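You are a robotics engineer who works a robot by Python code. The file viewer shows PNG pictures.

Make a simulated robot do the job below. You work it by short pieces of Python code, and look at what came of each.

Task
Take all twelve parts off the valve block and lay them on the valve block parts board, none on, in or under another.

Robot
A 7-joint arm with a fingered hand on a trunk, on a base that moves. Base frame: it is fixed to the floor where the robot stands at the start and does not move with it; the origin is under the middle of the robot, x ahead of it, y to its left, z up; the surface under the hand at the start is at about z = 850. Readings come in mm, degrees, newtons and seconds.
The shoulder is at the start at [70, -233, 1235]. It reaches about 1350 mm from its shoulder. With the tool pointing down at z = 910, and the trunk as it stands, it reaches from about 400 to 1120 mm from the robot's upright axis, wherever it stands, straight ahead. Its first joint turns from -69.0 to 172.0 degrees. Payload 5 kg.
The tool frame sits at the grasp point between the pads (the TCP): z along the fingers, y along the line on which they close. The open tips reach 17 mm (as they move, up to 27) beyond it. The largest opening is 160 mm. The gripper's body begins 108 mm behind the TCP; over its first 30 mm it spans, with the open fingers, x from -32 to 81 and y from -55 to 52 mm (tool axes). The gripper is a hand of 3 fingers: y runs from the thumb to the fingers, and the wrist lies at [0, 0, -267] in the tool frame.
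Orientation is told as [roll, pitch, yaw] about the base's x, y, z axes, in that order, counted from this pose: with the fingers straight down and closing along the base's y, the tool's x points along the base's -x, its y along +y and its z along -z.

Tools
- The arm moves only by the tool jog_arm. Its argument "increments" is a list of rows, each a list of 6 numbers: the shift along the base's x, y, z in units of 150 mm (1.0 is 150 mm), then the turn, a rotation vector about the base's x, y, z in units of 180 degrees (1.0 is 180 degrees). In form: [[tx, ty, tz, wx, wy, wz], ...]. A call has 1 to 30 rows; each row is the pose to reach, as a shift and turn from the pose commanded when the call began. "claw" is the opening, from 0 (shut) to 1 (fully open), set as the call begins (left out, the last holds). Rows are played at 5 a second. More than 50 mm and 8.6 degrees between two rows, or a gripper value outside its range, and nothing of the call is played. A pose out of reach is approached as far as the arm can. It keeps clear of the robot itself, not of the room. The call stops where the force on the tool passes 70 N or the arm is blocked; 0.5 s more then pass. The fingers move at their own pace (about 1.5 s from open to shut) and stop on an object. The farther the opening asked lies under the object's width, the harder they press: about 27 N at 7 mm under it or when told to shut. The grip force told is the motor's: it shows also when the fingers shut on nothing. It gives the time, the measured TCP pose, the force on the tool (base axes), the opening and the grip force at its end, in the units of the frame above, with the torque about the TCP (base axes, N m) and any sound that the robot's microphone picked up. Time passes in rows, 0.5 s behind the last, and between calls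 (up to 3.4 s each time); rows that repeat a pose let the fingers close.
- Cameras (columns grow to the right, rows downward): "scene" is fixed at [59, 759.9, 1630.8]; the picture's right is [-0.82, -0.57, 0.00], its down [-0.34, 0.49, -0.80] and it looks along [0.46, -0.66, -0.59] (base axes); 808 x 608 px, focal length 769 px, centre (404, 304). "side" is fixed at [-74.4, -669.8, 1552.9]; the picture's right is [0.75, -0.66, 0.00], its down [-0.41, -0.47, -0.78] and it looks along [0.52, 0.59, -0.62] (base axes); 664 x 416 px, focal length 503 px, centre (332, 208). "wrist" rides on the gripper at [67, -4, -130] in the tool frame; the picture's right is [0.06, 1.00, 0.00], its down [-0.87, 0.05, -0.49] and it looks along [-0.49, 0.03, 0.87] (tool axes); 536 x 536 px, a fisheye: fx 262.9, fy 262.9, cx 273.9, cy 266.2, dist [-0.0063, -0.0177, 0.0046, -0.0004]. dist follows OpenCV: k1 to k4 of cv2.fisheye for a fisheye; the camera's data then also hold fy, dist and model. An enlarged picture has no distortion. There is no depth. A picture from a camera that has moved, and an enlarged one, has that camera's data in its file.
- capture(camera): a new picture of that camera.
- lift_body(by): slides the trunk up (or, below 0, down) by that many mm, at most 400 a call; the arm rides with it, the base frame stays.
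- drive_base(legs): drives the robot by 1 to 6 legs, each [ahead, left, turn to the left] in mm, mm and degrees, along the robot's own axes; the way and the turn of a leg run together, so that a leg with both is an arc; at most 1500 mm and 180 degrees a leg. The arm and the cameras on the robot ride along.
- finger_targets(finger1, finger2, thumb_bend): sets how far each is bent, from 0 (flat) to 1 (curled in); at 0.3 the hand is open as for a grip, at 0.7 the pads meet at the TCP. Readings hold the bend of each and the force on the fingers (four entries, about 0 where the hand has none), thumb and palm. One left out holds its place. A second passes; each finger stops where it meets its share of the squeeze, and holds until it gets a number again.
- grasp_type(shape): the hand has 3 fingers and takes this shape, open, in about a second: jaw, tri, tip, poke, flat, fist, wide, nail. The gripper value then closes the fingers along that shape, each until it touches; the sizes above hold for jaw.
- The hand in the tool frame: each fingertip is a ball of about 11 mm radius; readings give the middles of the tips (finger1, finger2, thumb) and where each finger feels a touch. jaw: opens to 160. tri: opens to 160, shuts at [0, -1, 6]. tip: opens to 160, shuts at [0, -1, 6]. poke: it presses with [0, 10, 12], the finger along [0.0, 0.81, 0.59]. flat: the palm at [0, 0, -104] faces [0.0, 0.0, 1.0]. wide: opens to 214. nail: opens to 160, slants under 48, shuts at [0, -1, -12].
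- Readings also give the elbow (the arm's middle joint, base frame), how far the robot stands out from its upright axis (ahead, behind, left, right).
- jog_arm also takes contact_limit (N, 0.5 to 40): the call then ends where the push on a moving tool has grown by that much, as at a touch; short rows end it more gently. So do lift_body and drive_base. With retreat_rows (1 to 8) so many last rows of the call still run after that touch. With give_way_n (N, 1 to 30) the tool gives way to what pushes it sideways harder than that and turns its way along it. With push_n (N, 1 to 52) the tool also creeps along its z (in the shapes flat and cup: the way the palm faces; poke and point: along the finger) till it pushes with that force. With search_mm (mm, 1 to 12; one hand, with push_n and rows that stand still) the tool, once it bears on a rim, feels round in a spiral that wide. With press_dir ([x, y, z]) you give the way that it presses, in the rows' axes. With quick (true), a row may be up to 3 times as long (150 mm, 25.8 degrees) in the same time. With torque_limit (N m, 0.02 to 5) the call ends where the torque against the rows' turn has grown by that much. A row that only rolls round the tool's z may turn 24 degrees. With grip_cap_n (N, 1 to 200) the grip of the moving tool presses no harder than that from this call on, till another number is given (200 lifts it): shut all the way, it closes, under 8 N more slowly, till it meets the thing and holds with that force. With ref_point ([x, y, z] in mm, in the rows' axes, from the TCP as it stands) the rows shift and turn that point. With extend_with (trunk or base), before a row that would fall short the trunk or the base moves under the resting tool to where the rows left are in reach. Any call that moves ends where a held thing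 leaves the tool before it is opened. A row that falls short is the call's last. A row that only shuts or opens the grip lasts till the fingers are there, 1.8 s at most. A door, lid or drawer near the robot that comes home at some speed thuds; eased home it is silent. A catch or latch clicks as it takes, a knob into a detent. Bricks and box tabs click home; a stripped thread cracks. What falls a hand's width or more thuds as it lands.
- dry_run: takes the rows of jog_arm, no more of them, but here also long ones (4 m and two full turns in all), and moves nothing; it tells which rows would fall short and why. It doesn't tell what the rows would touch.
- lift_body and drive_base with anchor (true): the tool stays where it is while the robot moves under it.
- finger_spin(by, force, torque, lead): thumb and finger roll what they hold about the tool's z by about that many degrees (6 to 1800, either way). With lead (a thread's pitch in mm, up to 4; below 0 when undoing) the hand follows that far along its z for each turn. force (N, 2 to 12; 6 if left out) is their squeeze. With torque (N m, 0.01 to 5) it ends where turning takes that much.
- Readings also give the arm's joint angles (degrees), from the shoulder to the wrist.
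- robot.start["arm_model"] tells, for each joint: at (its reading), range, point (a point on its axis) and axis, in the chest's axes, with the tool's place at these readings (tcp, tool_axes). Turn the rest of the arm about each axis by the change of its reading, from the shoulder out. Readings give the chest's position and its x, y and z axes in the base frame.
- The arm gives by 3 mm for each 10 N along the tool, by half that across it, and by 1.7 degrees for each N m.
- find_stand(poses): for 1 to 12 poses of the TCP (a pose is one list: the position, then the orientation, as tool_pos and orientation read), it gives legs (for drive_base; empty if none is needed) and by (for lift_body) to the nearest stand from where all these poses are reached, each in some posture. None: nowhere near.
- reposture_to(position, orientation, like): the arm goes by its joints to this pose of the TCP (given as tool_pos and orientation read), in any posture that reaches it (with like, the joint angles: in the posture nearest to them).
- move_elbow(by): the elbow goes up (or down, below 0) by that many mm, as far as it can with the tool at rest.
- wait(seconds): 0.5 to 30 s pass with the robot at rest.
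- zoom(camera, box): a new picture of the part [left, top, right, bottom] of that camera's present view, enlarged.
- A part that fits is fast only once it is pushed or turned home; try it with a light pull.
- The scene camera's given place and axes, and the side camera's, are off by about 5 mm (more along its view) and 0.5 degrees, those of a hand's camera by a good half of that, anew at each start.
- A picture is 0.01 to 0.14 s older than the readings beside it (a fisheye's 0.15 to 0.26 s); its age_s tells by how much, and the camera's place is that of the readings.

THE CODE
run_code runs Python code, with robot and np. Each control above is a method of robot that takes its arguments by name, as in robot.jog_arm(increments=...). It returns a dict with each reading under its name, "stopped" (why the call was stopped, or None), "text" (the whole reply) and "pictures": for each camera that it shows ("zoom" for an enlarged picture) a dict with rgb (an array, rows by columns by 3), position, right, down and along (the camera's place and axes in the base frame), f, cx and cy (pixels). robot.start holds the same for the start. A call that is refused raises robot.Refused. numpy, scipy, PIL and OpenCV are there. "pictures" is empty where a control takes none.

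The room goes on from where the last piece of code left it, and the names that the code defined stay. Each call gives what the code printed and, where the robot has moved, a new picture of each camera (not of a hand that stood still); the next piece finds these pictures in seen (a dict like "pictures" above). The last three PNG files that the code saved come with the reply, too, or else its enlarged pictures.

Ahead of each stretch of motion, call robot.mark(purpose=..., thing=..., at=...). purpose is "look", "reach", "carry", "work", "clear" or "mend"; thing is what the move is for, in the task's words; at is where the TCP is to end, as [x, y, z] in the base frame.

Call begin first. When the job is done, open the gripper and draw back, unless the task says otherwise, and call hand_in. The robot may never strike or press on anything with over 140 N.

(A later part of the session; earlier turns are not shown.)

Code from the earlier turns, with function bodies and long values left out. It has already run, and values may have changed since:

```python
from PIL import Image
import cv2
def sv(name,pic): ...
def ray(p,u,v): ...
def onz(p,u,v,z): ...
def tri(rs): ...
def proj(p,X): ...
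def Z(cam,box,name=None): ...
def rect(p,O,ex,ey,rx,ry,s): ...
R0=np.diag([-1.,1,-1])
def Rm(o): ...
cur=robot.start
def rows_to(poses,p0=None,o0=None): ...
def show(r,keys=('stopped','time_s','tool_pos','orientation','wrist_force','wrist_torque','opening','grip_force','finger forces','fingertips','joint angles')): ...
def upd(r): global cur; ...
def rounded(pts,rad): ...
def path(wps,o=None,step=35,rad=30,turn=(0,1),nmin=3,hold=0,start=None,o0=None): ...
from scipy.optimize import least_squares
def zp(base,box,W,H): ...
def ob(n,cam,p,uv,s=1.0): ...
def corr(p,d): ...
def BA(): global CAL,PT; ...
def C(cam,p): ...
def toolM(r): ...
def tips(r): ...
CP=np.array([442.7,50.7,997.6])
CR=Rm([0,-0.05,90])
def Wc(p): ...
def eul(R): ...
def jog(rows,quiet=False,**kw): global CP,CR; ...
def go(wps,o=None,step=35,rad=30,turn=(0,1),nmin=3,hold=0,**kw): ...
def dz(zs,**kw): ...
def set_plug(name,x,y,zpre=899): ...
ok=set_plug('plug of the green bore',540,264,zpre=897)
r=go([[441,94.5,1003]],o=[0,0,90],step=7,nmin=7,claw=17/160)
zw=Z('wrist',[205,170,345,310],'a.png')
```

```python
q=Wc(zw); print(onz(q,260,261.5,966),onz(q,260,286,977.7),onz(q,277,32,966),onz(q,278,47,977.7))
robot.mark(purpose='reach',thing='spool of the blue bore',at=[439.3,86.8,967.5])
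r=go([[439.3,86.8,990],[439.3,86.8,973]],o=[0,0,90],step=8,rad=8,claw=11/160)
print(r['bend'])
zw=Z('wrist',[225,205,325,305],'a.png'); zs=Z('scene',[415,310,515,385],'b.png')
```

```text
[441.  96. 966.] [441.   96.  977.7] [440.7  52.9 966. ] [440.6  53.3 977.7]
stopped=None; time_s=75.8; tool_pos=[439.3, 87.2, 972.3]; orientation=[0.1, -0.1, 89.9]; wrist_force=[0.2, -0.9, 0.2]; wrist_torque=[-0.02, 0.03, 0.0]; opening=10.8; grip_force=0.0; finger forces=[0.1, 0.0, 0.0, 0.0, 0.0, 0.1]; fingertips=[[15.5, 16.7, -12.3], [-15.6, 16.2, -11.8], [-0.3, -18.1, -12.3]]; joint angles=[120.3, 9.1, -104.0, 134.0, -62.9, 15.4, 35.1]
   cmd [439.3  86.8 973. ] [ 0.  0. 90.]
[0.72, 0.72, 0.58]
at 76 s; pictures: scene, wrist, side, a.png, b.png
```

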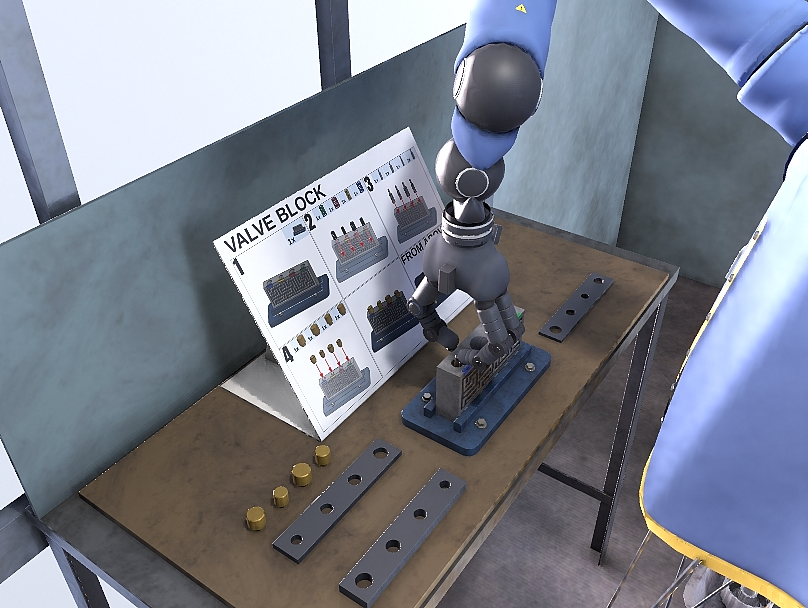

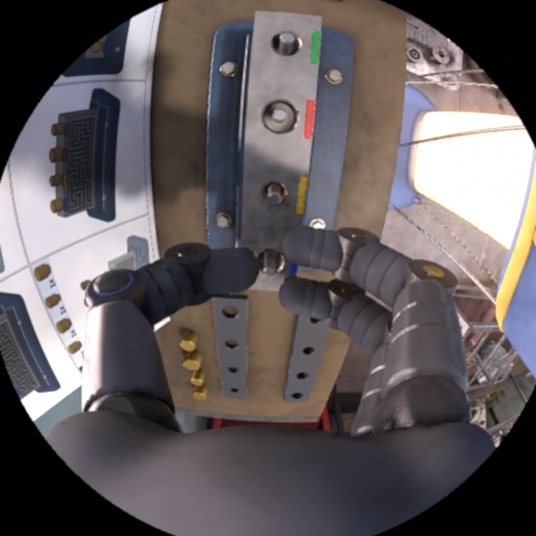

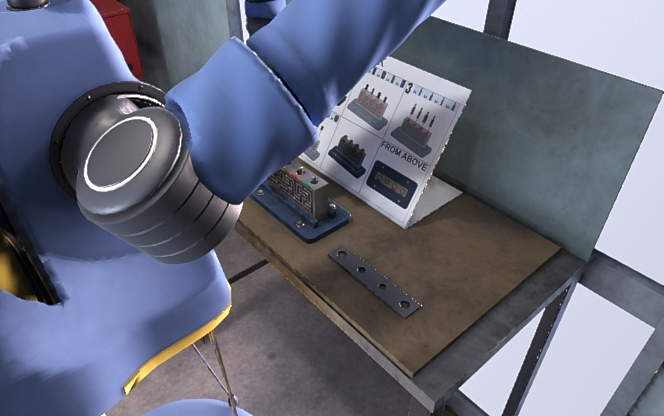

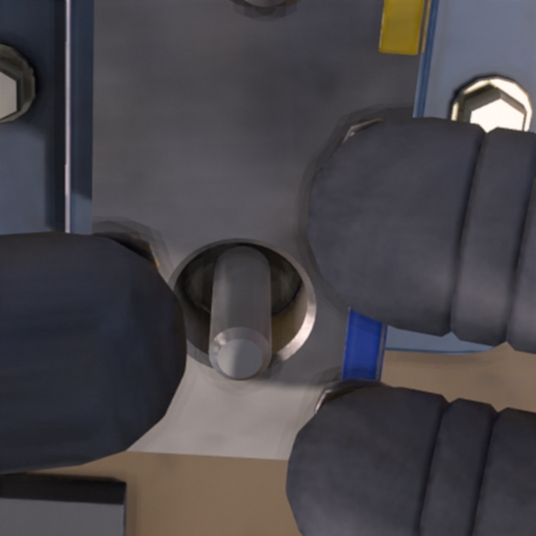

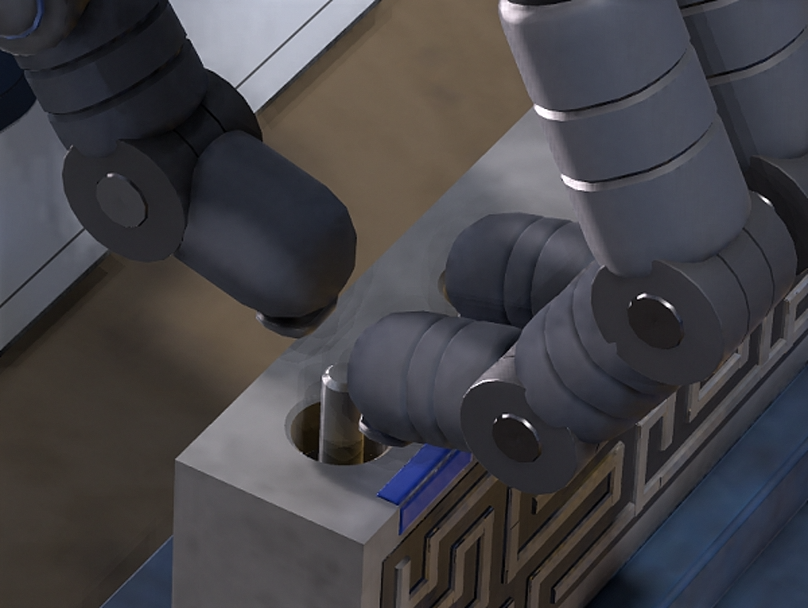

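```python
q=Wc(zw); b=onz(q,242,305,966); t=onz(q,239,353,977.7); print(b,t, (CR@R0).T@(t-CP))
T=CR@R0; tp=CP+np.array(cur['fingertips'])@T.T
im=zw['rgb'].copy()
def sph(im,q,c,R,col):
    v=c-q['position']; d=np.linalg.norm(v); v/=d; a=np.cross(v,[0,0,1.]); a/=np.linalg.norm(a); bb=np.cross(v,a)
    th=np.linspace(0,2*np.pi,60); P=c+R*(np.cos(th)[:,None]*a+np.sin(th)[:,None]*bb)
    cv2.polylines(im,[np.round(proj(q,P)).astype(np.int32)],True,col,1)
for c in tp: sph(im,q,c,11,(0,255,0))
Image.fromarray(im).save('a.png')
qs=C('scene',zs); im=zs['rgb'].copy()
for c in tp: sph(im,qs,c,11,(0,255,0))
for X in ([440.2,94.8,966],[440.2,94.8,977.7]): cv2.circle(im,tuple(np.round(proj(qs,X)[0]).astype(int).tolist()),3,(255,0,0),-1)
Image.fromarray(im).save('b.png')
```

```text
[440.6  93.2 966. ] [440.8  92.9 977.7] [-6.1 -1.5 -4.7]
at 76 s; pictures: a.png, b.png
```

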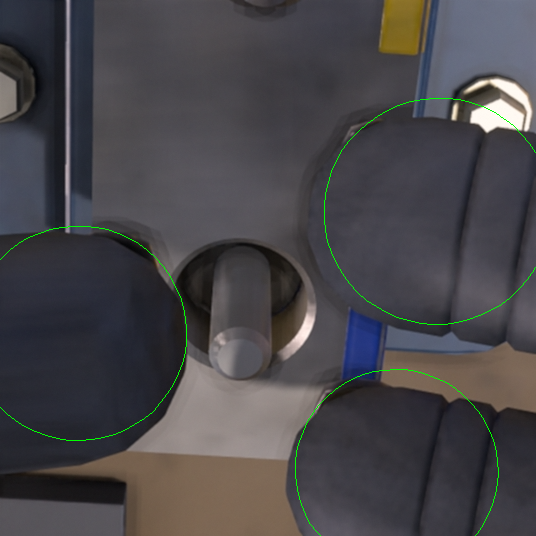

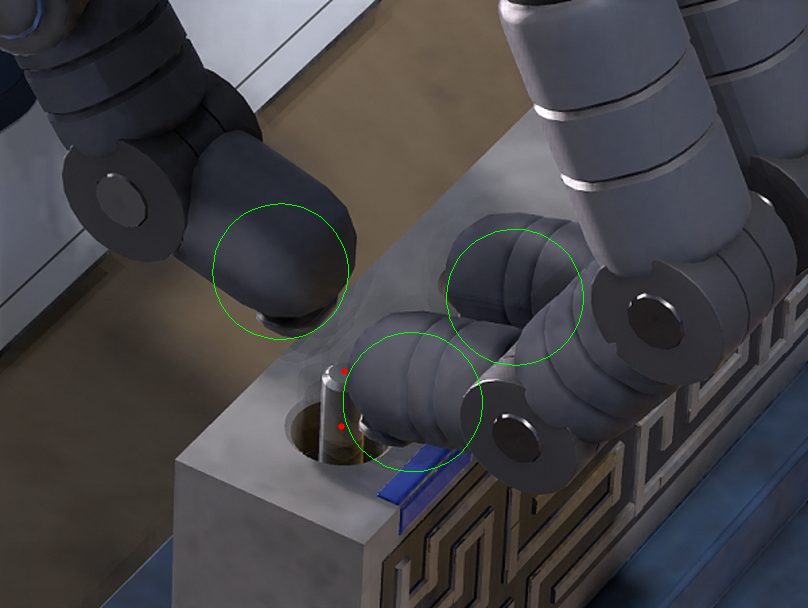

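```python
rows=[[0.5/150,-0.7/150,-z/150,0,0,0] for z in (2,4,5.5,7,8.5,10,11.5,13)]
r=jog(rows,contact_limit=2.5)
zw=Z('wrist',[225,205,325,305],'a.png'); zs=Z('scene',[415,310,515,385],'b.png')
```

```text
stopped=stopped in row 8: the force on the tool changed by as much as was asked; the commanded pose now lies on the row's line, as far along as the tool got; time_s=78.2; tool_pos=[441.0, 85.9, 961.3]; orientation=[0.0, -0.1, 89.9]; wrist_force=[0.4, 1.2, 1.5]; wrist_torque=[0.0, 0.0, 0.03]; opening=10.9; grip_force=0.0; finger forces=[0.4, 0.1, 0.1, 0.0, 1.4, 0.0]; fingertips=[[15.5, 16.7, -12.3], [-15.6, 16.2, -11.8], [-0.3, -18.1, -12.3]]; joint angles=[119.6, 8.6, -105.2, 134.0, -62.3, 13.9, 35.0]
   > touch: [[14.6, 15.4, -1.0], -, [-0.1, -16.4, -1.3]]
   cmd [439.8  86.1 961.3] [ 0.  0. 90.]
at 78 s; pictures: scene, wrist, side, a.png, b.png
```

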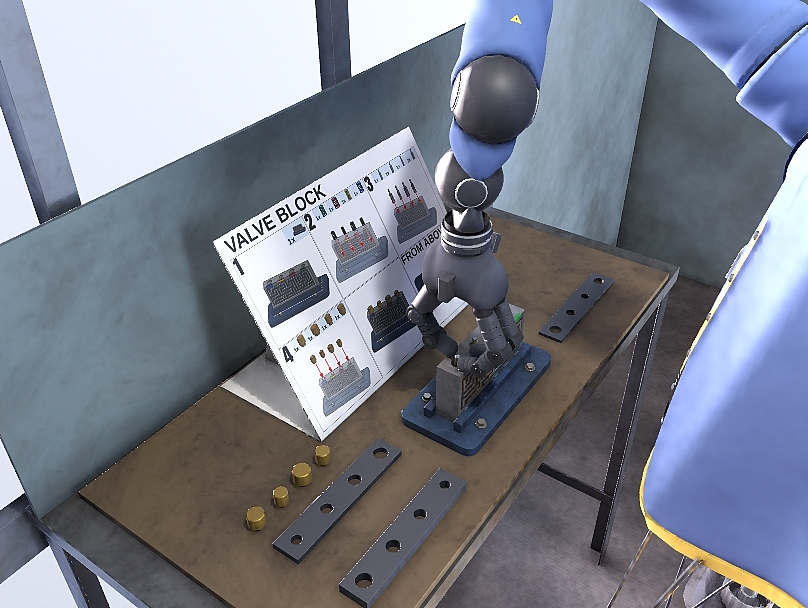

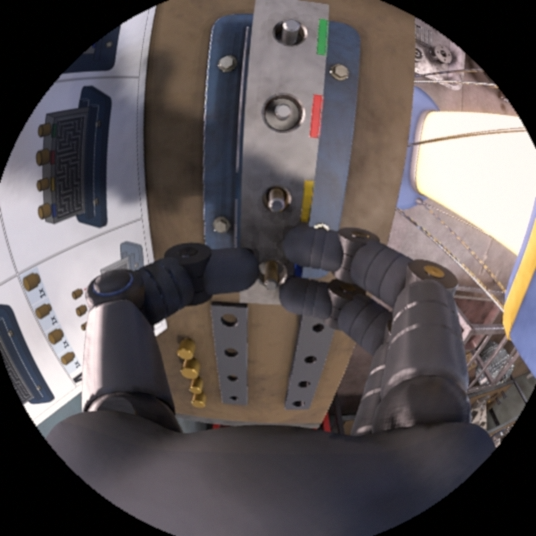

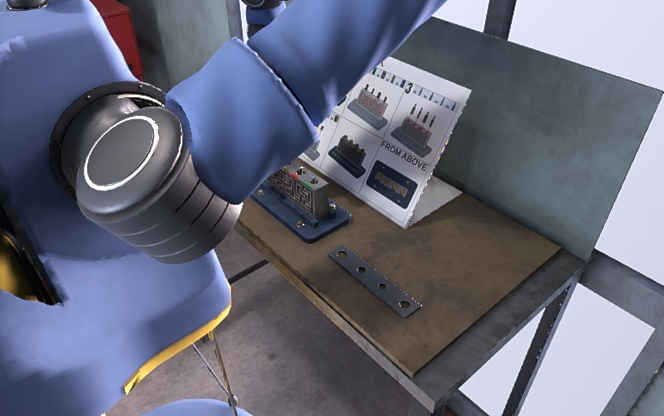

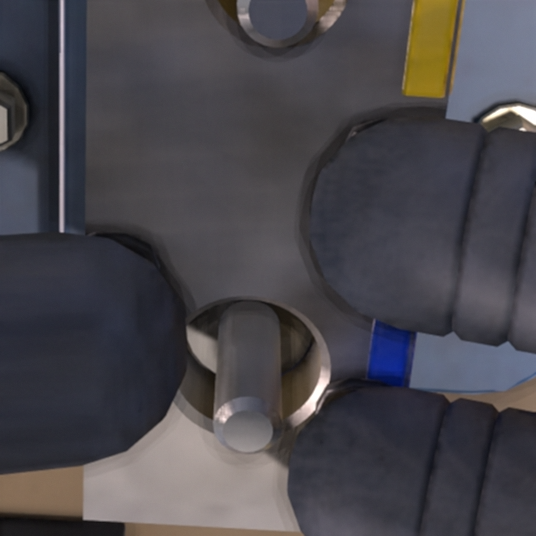

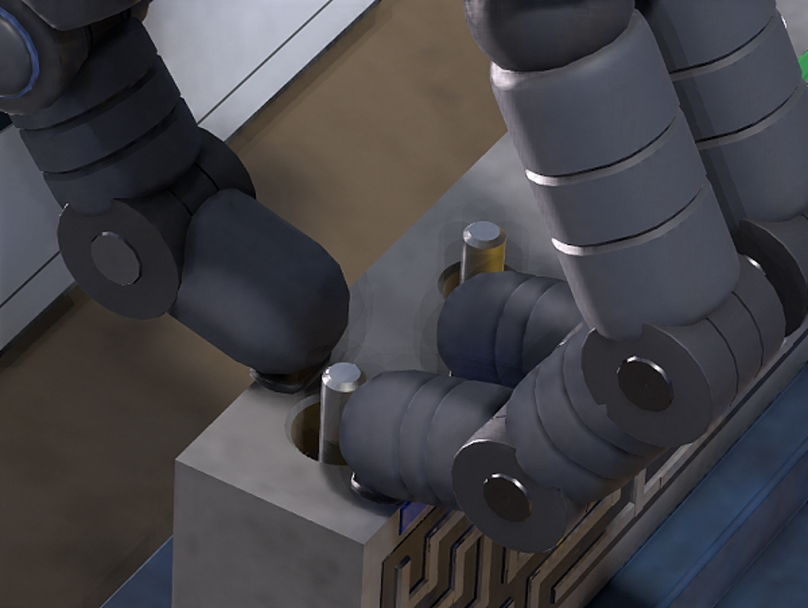

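```python
r=jog([[-0.4/150,0,0,0,0,0]]*3,claw=0,grip_cap_n=8)
zw=Z('wrist',[225,205,325,305],'a.png'); zs=Z('scene',[415,310,515,385],'b.png')
```

```text
stopped=None; time_s=79.5; tool_pos=[440.5, 85.5, 961.0]; orientation=[0.1, -0.1, 89.9]; wrist_force=[-0.2, 0.7, 1.8]; wrist_torque=[0.06, 0.02, -0.02]; opening=0.0; grip_force=4.7; finger forces=[0.1, 6.7, 0.0, 0.0, 4.2, 0.0]; fingertips=[[14.2, 7.7, -13.1], [-14.3, 11.0, -12.0], [-0.1, -11.9, -13.6]]; joint angles=[119.6, 8.6, -105.2, 134.0, -62.3, 13.9, 35.0]
   > touch: [-, [-12.1, 6.0, -4.7], [-7.1, -2.9, -4.9]]
   cmd [439.4  86.1 961.3] [ 0.  0. 90.]
at 79 s; pictures: scene, wrist, side, a.png, b.png
```

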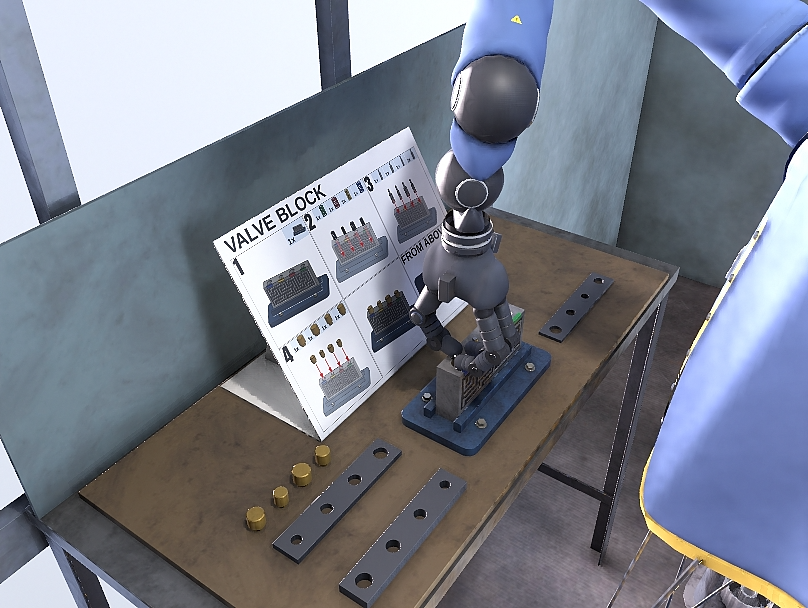

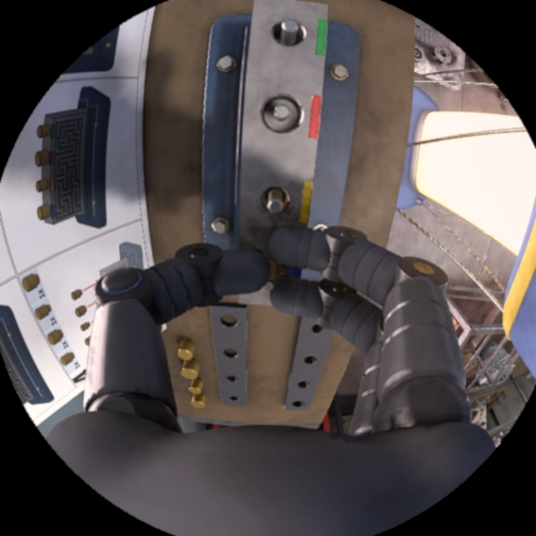

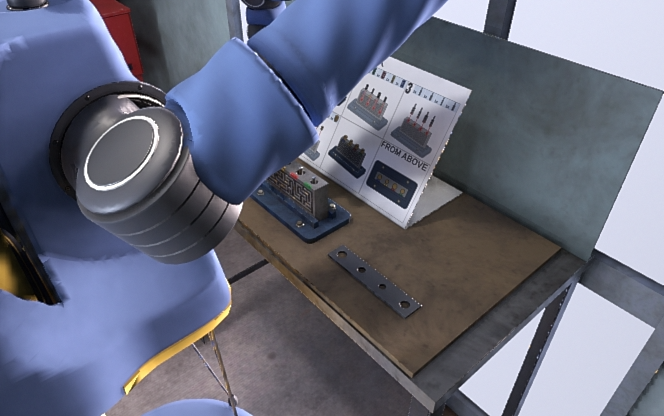

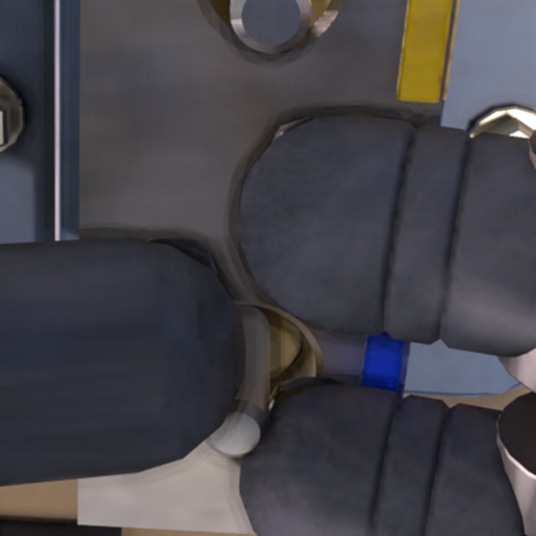

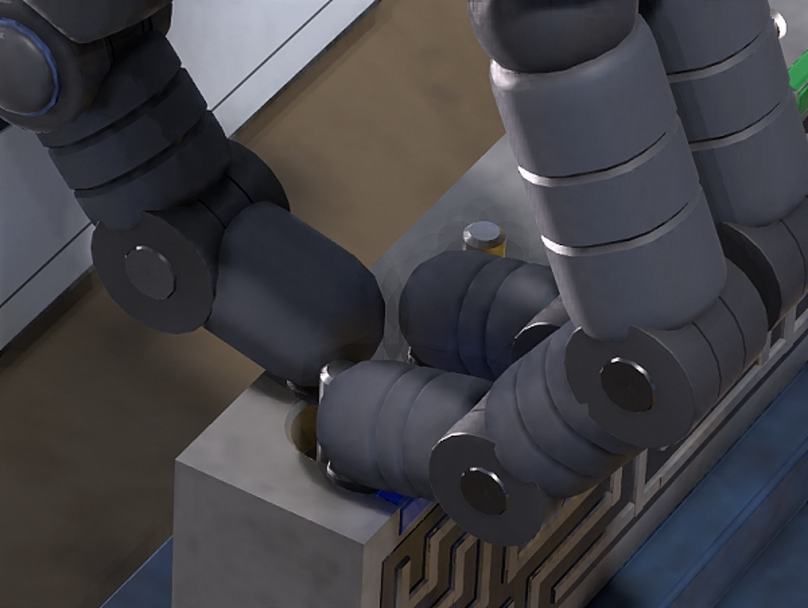

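```python
robot.mark(purpose='carry',thing='spool of the blue bore',at=[382,314,930])
r=dz((2,5,9,14,19,24,29,34,39,44,49,54,59,62),contact_limit=8)
zw=Z('wrist',[225,185,325,305],'a.png'); zs=Z('scene',[405,280,535,385],'b.png')
```

```text
stopped=None; time_s=82.9; tool_pos=[440.8, 86.1, 1023.8]; orientation=[0.0, -0.1, 89.8]; wrist_force=[-0.5, 0.1, -1.5]; wrist_torque=[-0.02, 0.0, -0.02]; opening=0.0; grip_force=3.5; finger forces=[0.0, 2.8, 0.0, 0.0, 2.7, 0.0]; fingertips=[[14.2, 7.7, -13.1], [-14.8, 10.2, -11.0], [0.6, -10.4, -12.3]]; joint angles=[124.2, 10.9, -101.0, 133.6, -63.4, 21.1, 34.6]
   > touch: [-, [-10.7, 2.8, -9.2], [-6.8, -3.0, -7.8]]
   cmd [ 439.4   86.1 1023.3] [ 0.  0. 90.]
at 83 s; pictures: scene, wrist, side, a.png, b.png
```

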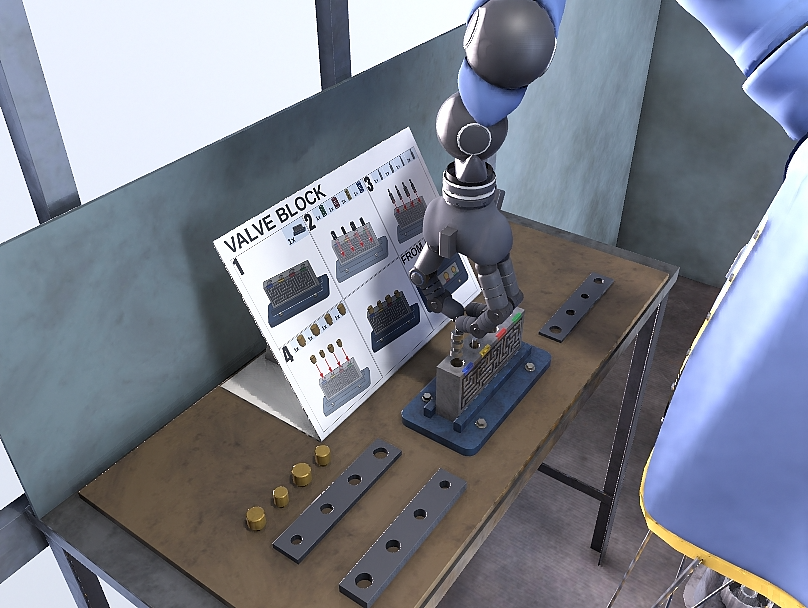

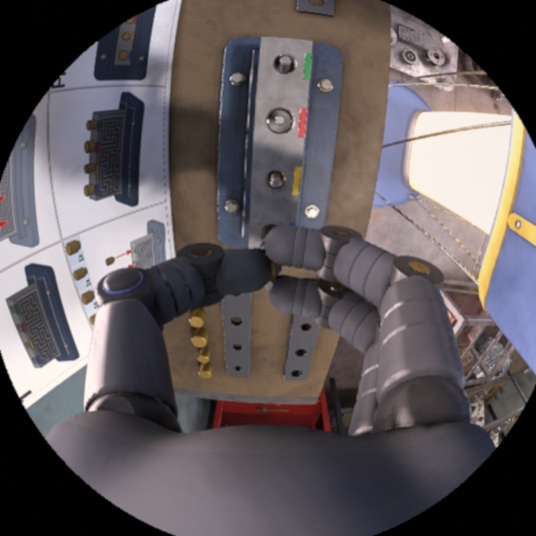

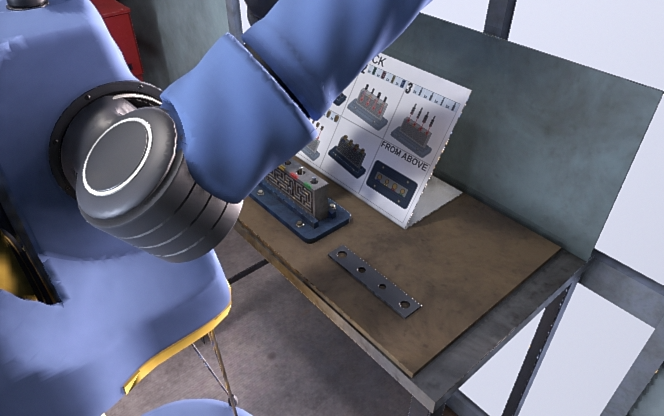

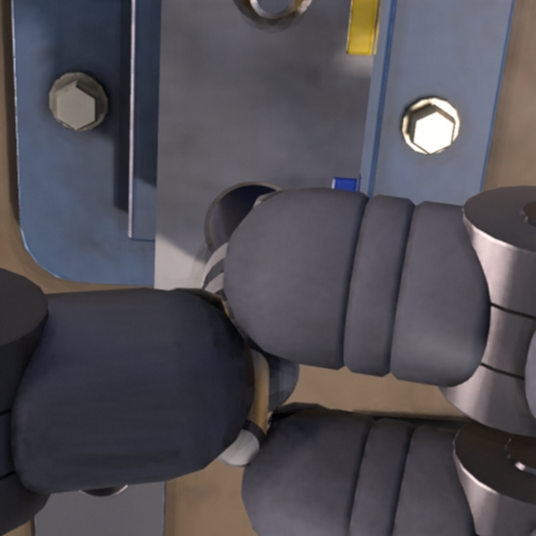

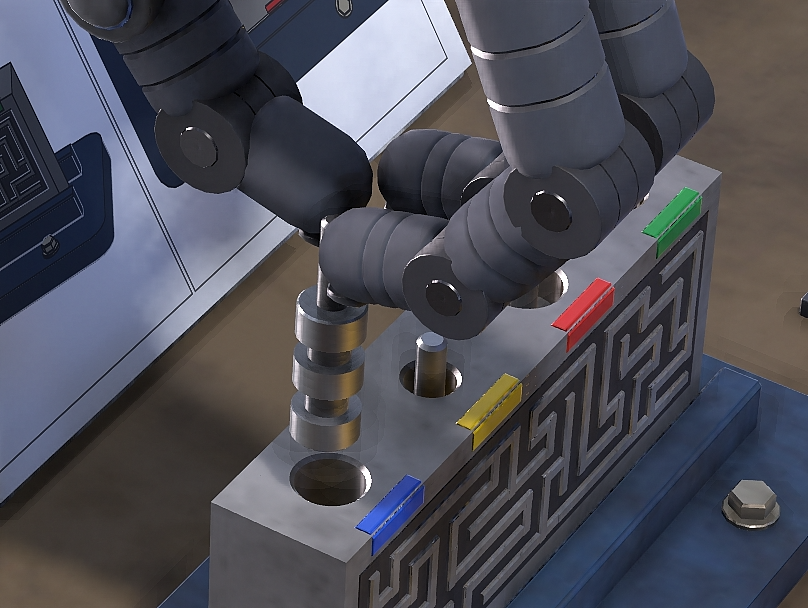

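```python
wp=[[436,150,1026],[382.5,315.2,975],[382.5,315.2,926]]
rows=path(wp,[0,0,90],step=24,rad=40,start=CP,o0=eul(CR)); d=robot.dry_run(increments=rows); print(len(rows),d['text'])
if 'every row' in d['text']:
    robot.mark(purpose='carry',thing='spool of the blue bore',at=[382.5,315.2,908])
    r=jog(rows)
    zs=Z('scene',[345,480,445,570],'a.png'); zw=Z('wrist',[225,185,325,305],'b.png')
```

```text
17 every row is in reach
fingertips at the last pose, as now bent (base frame): [[376.0, 300.0, 938.0], [373.0, 330.0, 936.0], [394.0, 315.0, 938.0]]
stopped=None; time_s=86.6; tool_pos=[382.9, 315.7, 924.2]; orientation=[0.1, 0.0, 89.9]; wrist_force=[0.2, 0.6, -0.8]; wrist_torque=[0.0, 0.02, -0.03]; opening=0.0; grip_force=3.6; finger forces=[0.0, 2.7, 0.0, 0.0, 2.7, 0.0]; fingertips=[[14.2, 7.7, -13.1], [-14.9, 9.8, -11.9], [0.6, -10.4, -12.3]]; joint angles=[117.7, -16.6, -102.1, 114.6, -60.7, 15.7, 42.6]
   > touch: [-, [-11.3, 2.5, -9.3], [-7.2, -3.1, -8.5]]
   cmd [382.5 315.2 926. ] [ 0.  0. 90.]
at 87 s; pictures: scene, wrist, side, a.png, b.png
```

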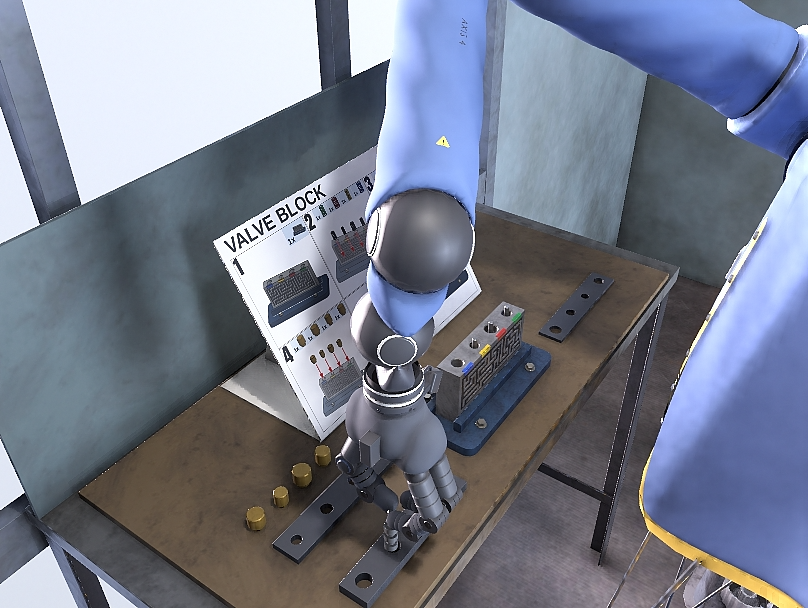

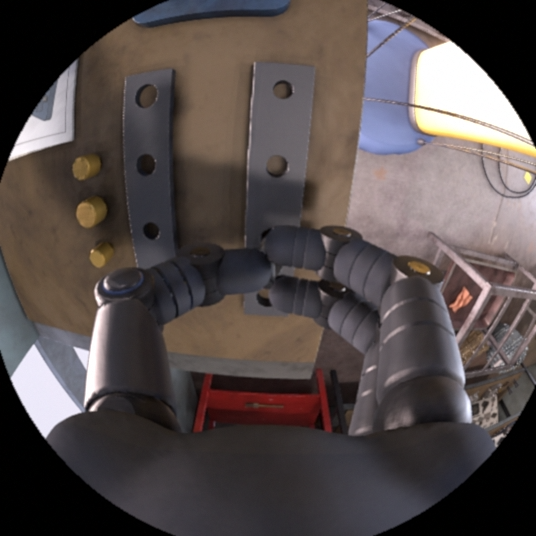

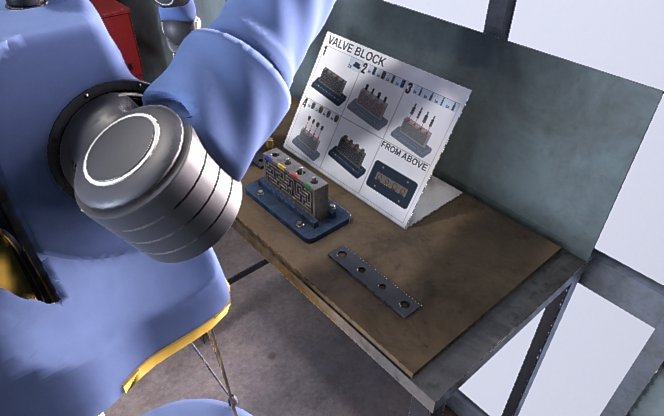

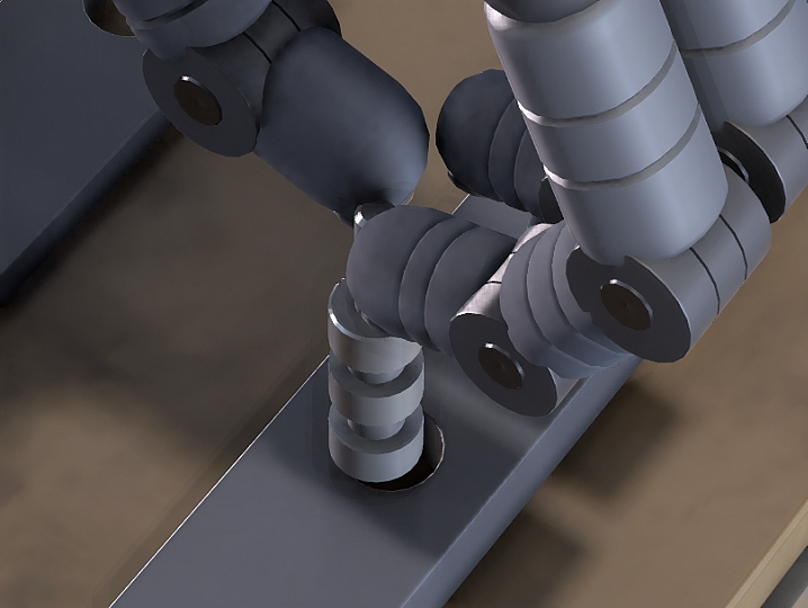

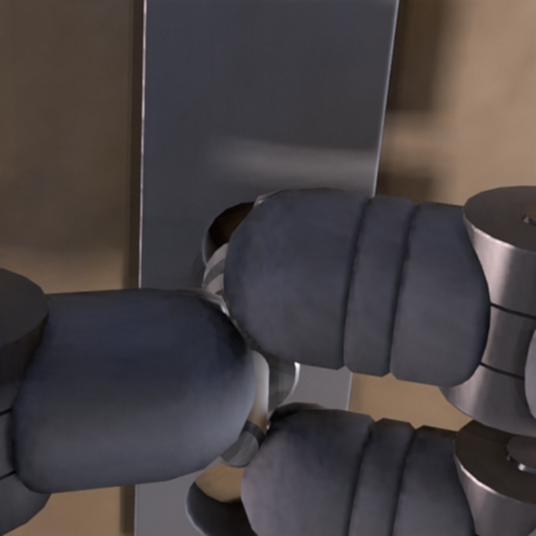

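```python
def circ(im,q,c,R,col):
    th=np.linspace(0,2*np.pi,90); P=np.array(c)+R*np.stack([np.cos(th),np.sin(th),0*th],1)
    cv2.polylines(im,[np.round(proj(q,P)*8).astype(np.int32)],True,col,1,cv2.LINE_AA,3)
def bright(im,g=0.6): return (255*(im/255.)**g).astype(np.uint8)
def fitc(q,pts,z,R):
    P=np.array([onz(q,u,v,z)[:2] for u,v in pts]); s=least_squares(lambda c:np.linalg.norm(P-c,axis=1)-R,P.mean(0)+np.array([0.1,0.1])); return s.x,s.fun
def overlay(hole,Rh,off,h,Rs,zs,zw,wo=(0,0)):
    qs=C('scene',zs); qw=Wc(zw); H=np.array(PT[hole])
    a=bright(zs['rgb']); circ(a,qs,H,Rh,(0,255,0)); circ(a,qs,H+[off[0],off[1],h],Rs,(255,0,0))
    Hw=H+[wo[0],wo[1],-1.3]; b=bright(zw['rgb']); circ(b,qw,Hw,Rh,(0,255,0)); circ(b,qw,Hw+[off[0],off[1],h],Rs,(255,0,0))
    Image.fromarray(a).save('a.png'); Image.fromarray(b).save('b.png')
zs=Z('scene',[370,520,420,565]); zw=Z('wrist',[250,215,295,260])
overlay('B3',9,(1.4,2.6),3,7.9,zs,zw)
```

```text
at 87 s; pictures: a.png, b.png
```

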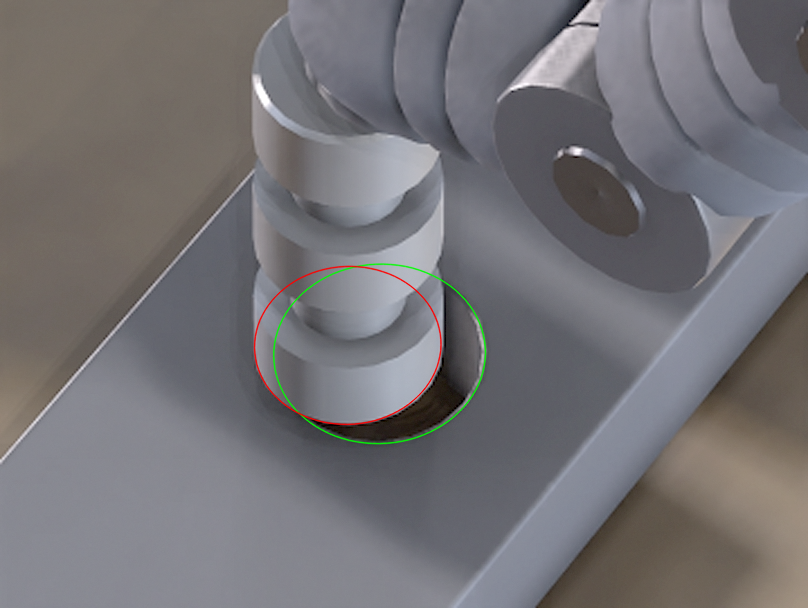

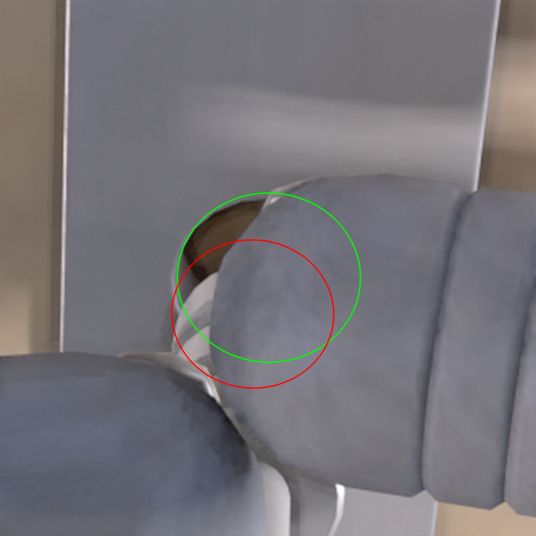

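```python
r=go([[CP[0]-0.6,CP[1]-3.6,CP[2]-2.5]],step=3,nmin=3)
zs=Z('scene',[370,520,420,565]); zw=Z('wrist',[250,215,295,260])
overlay('B3',9,(0,0),2.5,7.9,zs,zw)
```

```text
stopped=None; time_s=87.5; tool_pos=[381.5, 312.5, 921.9]; orientation=[0.1, 0.0, 89.9]; wrist_force=[-0.1, 0.2, -0.3]; wrist_torque=[-0.01, 0.02, -0.01]; opening=0.0; grip_force=3.7; finger forces=[0.0, 2.7, 0.0, 0.1, 2.8, 0.0]; fingertips=[[14.2, 7.7, -13.1], [-14.9, 9.8, -11.9], [0.6, -10.4, -12.3]]; joint angles=[117.5, -16.4, -102.3, 115.1, -60.6, 15.4, 42.8]
   > touch: [-, [-11.0, 3.2, -9.5], [-7.6, -3.2, -9.6]]
   cmd [381.9 311.6 923.5] [ 0.  0. 90.]
at 88 s; pictures: scene, wrist, side, a.png, b.png
```

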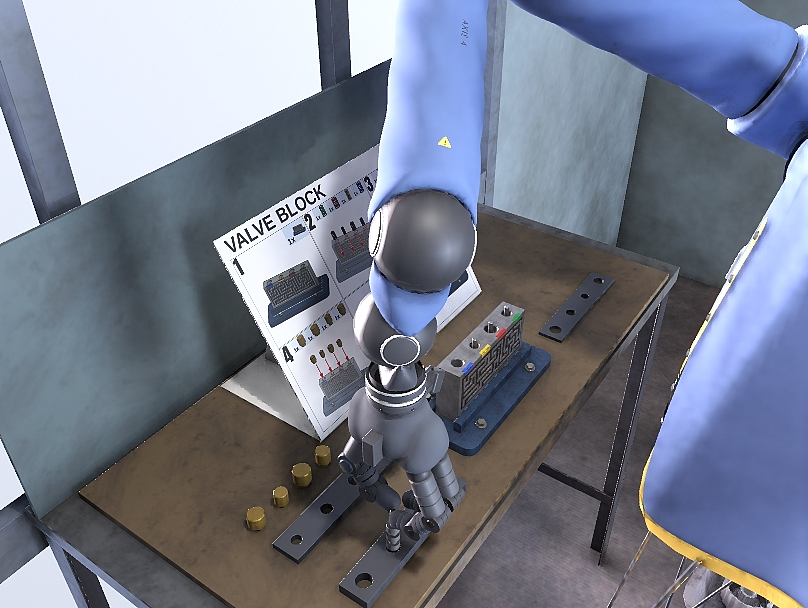

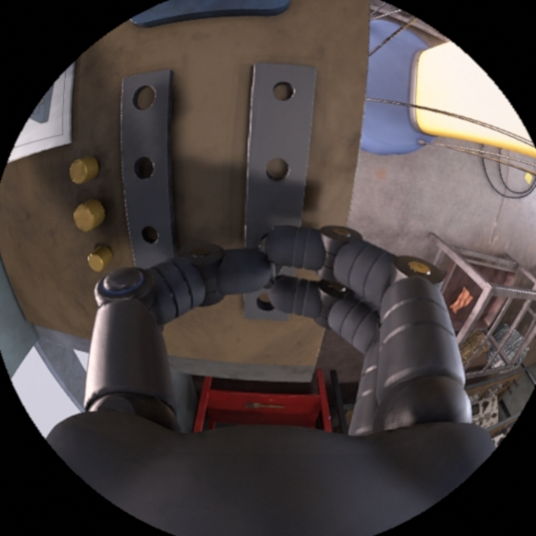

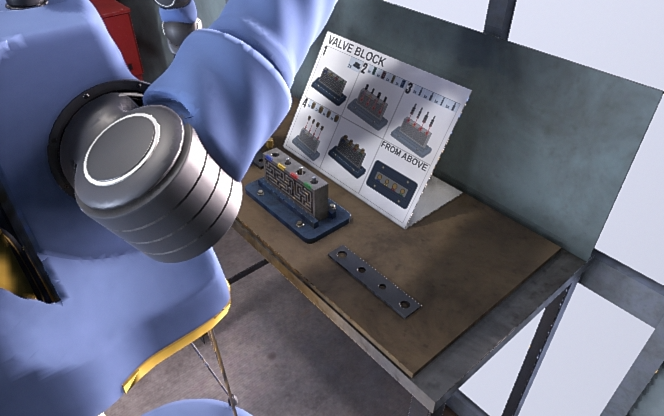

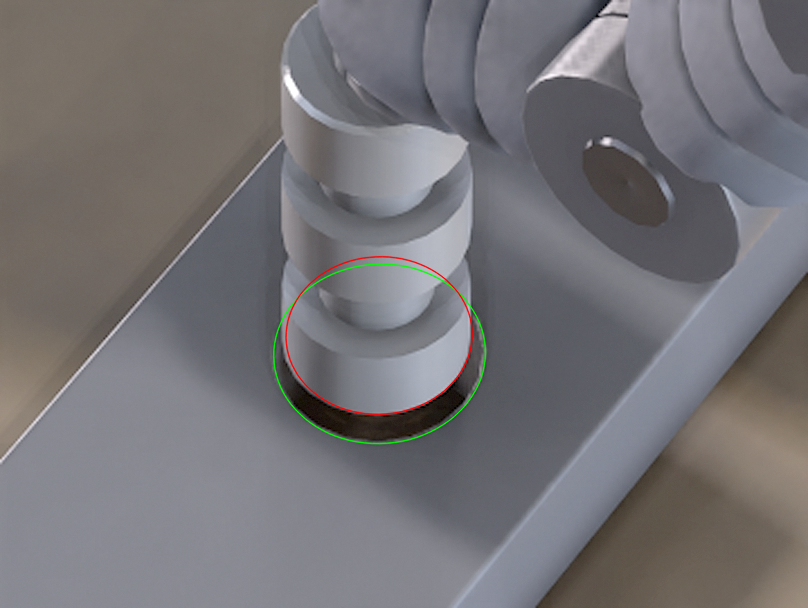

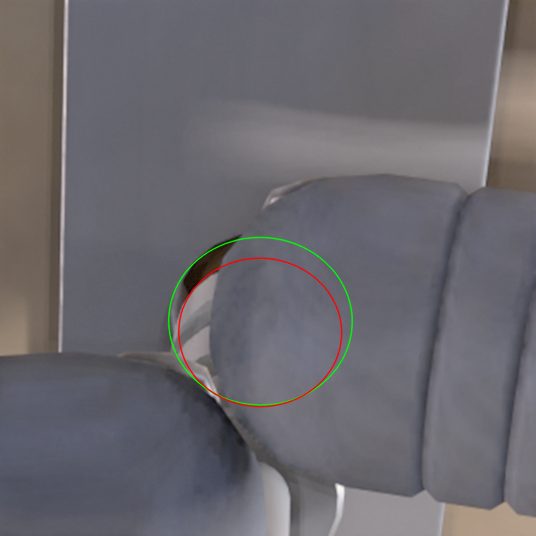

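```python
r=jog([[-0.2/150,y/150,-z/150,0,0,0] for y,z in ((-0.2,2.5),(-0.2,5),(0,8),(0.3,11),(0.6,13.5),(0.8,15.5),(0.8,17))],contact_limit=2)
zs=Z('scene',[355,495,435,565],'a.png')
```

```text
stopped=stopped in row 7: the force on the tool changed by as much as was asked; the commanded pose now lies on the row's line, as far along as the tool got; time_s=89.6; tool_pos=[381.6, 312.5, 907.0]; orientation=[0.0, 0.0, 89.9]; wrist_force=[0.5, 0.0, 0.4]; wrist_torque=[0.03, 0.0, 0.01]; opening=0.0; grip_force=4.4; finger forces=[0.0, 3.3, 0.0, 0.1, 3.2, 0.0]; fingertips=[[14.2, 7.7, -13.1], [-14.9, 9.8, -11.9], [0.6, -10.4, -12.3]]; joint angles=[116.4, -17.1, -103.3, 114.8, -60.3, 14.1, 42.7]
   > touch: [-, [-11.0, 2.4, -9.1], [-6.9, -3.2, -8.6]]
   cmd [381.7 312.4 907. ] [ 0.  0. 90.]
at 90 s; pictures: scene, wrist, side, a.png
```

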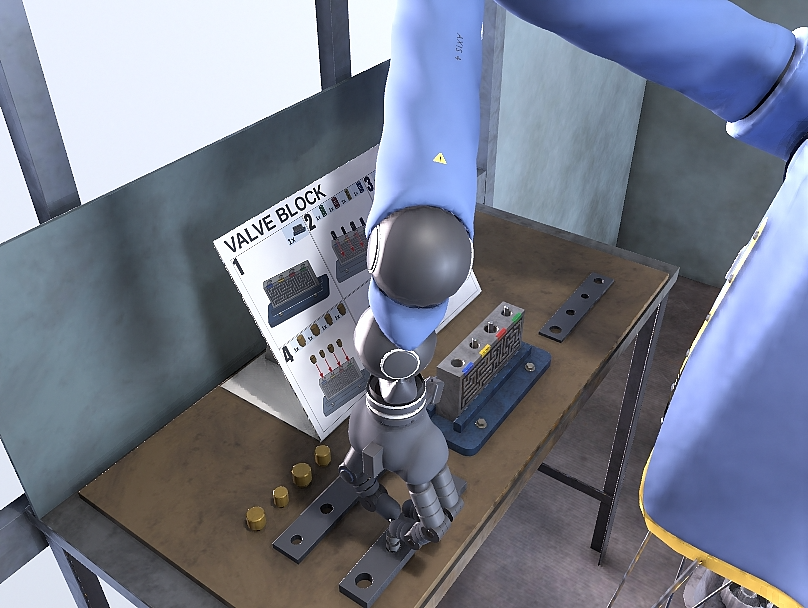

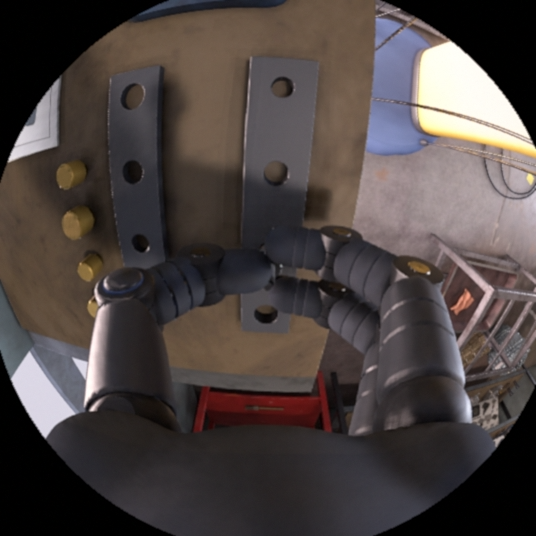

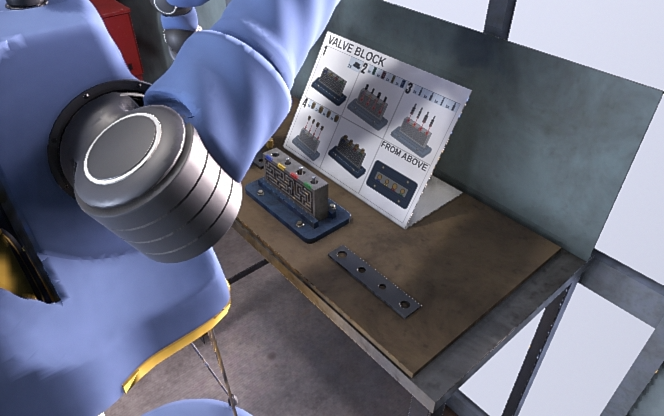

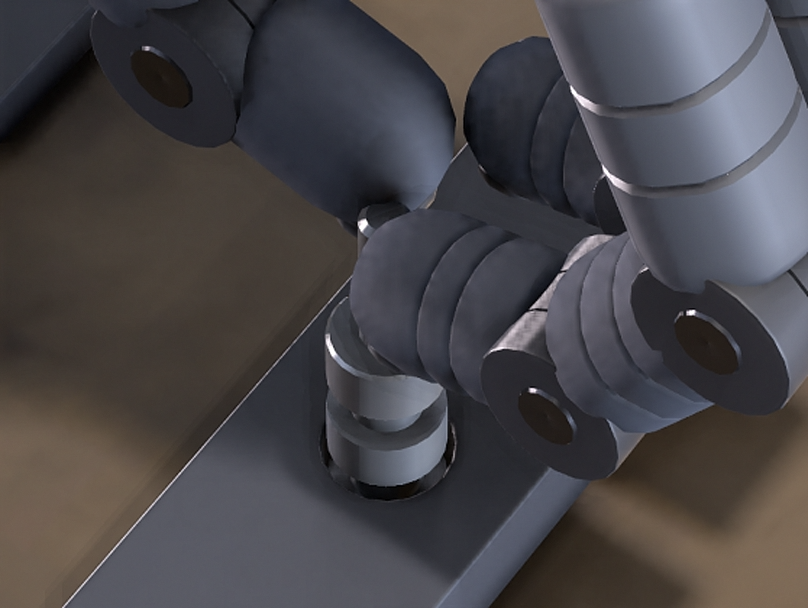

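```python
print(robot.dry_run(increments=rows_to([([382,312,960],[0,0,90]),([436,100,1005],[0,0,90]),([438.2,-45.9,1005],[0,0,90]),([438.2,-45.9,961],[0,0,90]),([438.2,-45.9,1025],[0,0,90])],CP,eul(CR)))['text'])
robot.mark(purpose='clear',thing='spool of the blue bore',at=[382,312,950])
r=dz([0]*2,claw=12/160)
robot.mark(purpose='reach',thing='spool of the green bore',at=[438.2,-45.9,961.3])
r=go([[CP[0],CP[1],965],[425,160,1005],[438.2,-45.9,1005],[438.2,-45.9,978]],o=[0,0,90],step=36,rad=25)
zw=Z('wrist',[225,205,325,305],'a.png'); zs=Z('scene',[470,270,570,345],'b.png')
```

```text
every row is in reach
fingertips at the last pose, as now bent (base frame): [[431.0, -61.0, 1038.0], [428.0, -31.0, 1037.0], [449.0, -46.0, 1038.0]]
stopped=None; time_s=91.0; tool_pos=[381.7, 312.5, 906.9]; orientation=[0.0, 0.0, 89.9]; wrist_force=[-0.2, 0.2, 0.8]; wrist_torque=[-0.02, 0.03, 0.0]; opening=11.5; grip_force=0.0; finger forces=[0.0, 0.1, 0.0, 0.0, 0.0, 0.0]; fingertips=[[15.1, 15.9, -12.0], [-15.2, 16.5, -11.5], [0.5, -17.8, -13.0]]; joint angles=[116.4, -17.1, -103.4, 114.8, -60.3, 14.1, 42.7]
   cmd [381.7 312.4 907. ] [ 0.  0. 90.]
stopped=None; time_s=95.5; tool_pos=[436.7, -44.7, 976.3]; orientation=[0.0, -0.1, 89.9]; wrist_force=[-0.4, 0.7, 0.9]; wrist_torque=[-0.01, 0.0, 0.02]; opening=12.1; grip_force=0.1; finger forces=[0.0, 0.1, 0.0, 0.1, 0.0, 0.1]; fingertips=[[15.1, 15.9, -12.0], [-15.2, 16.5, -11.5], [0.5, -17.8, -13.0]]; joint angles=[121.9, 24.0, -107.3, 143.8, -64.6, 14.2, 28.7]
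   cmd [438.2 -45.9 978. ] [ 0.  0. 90.]
at 96 s; pictures: scene, wrist, side, a.png, b.png
```

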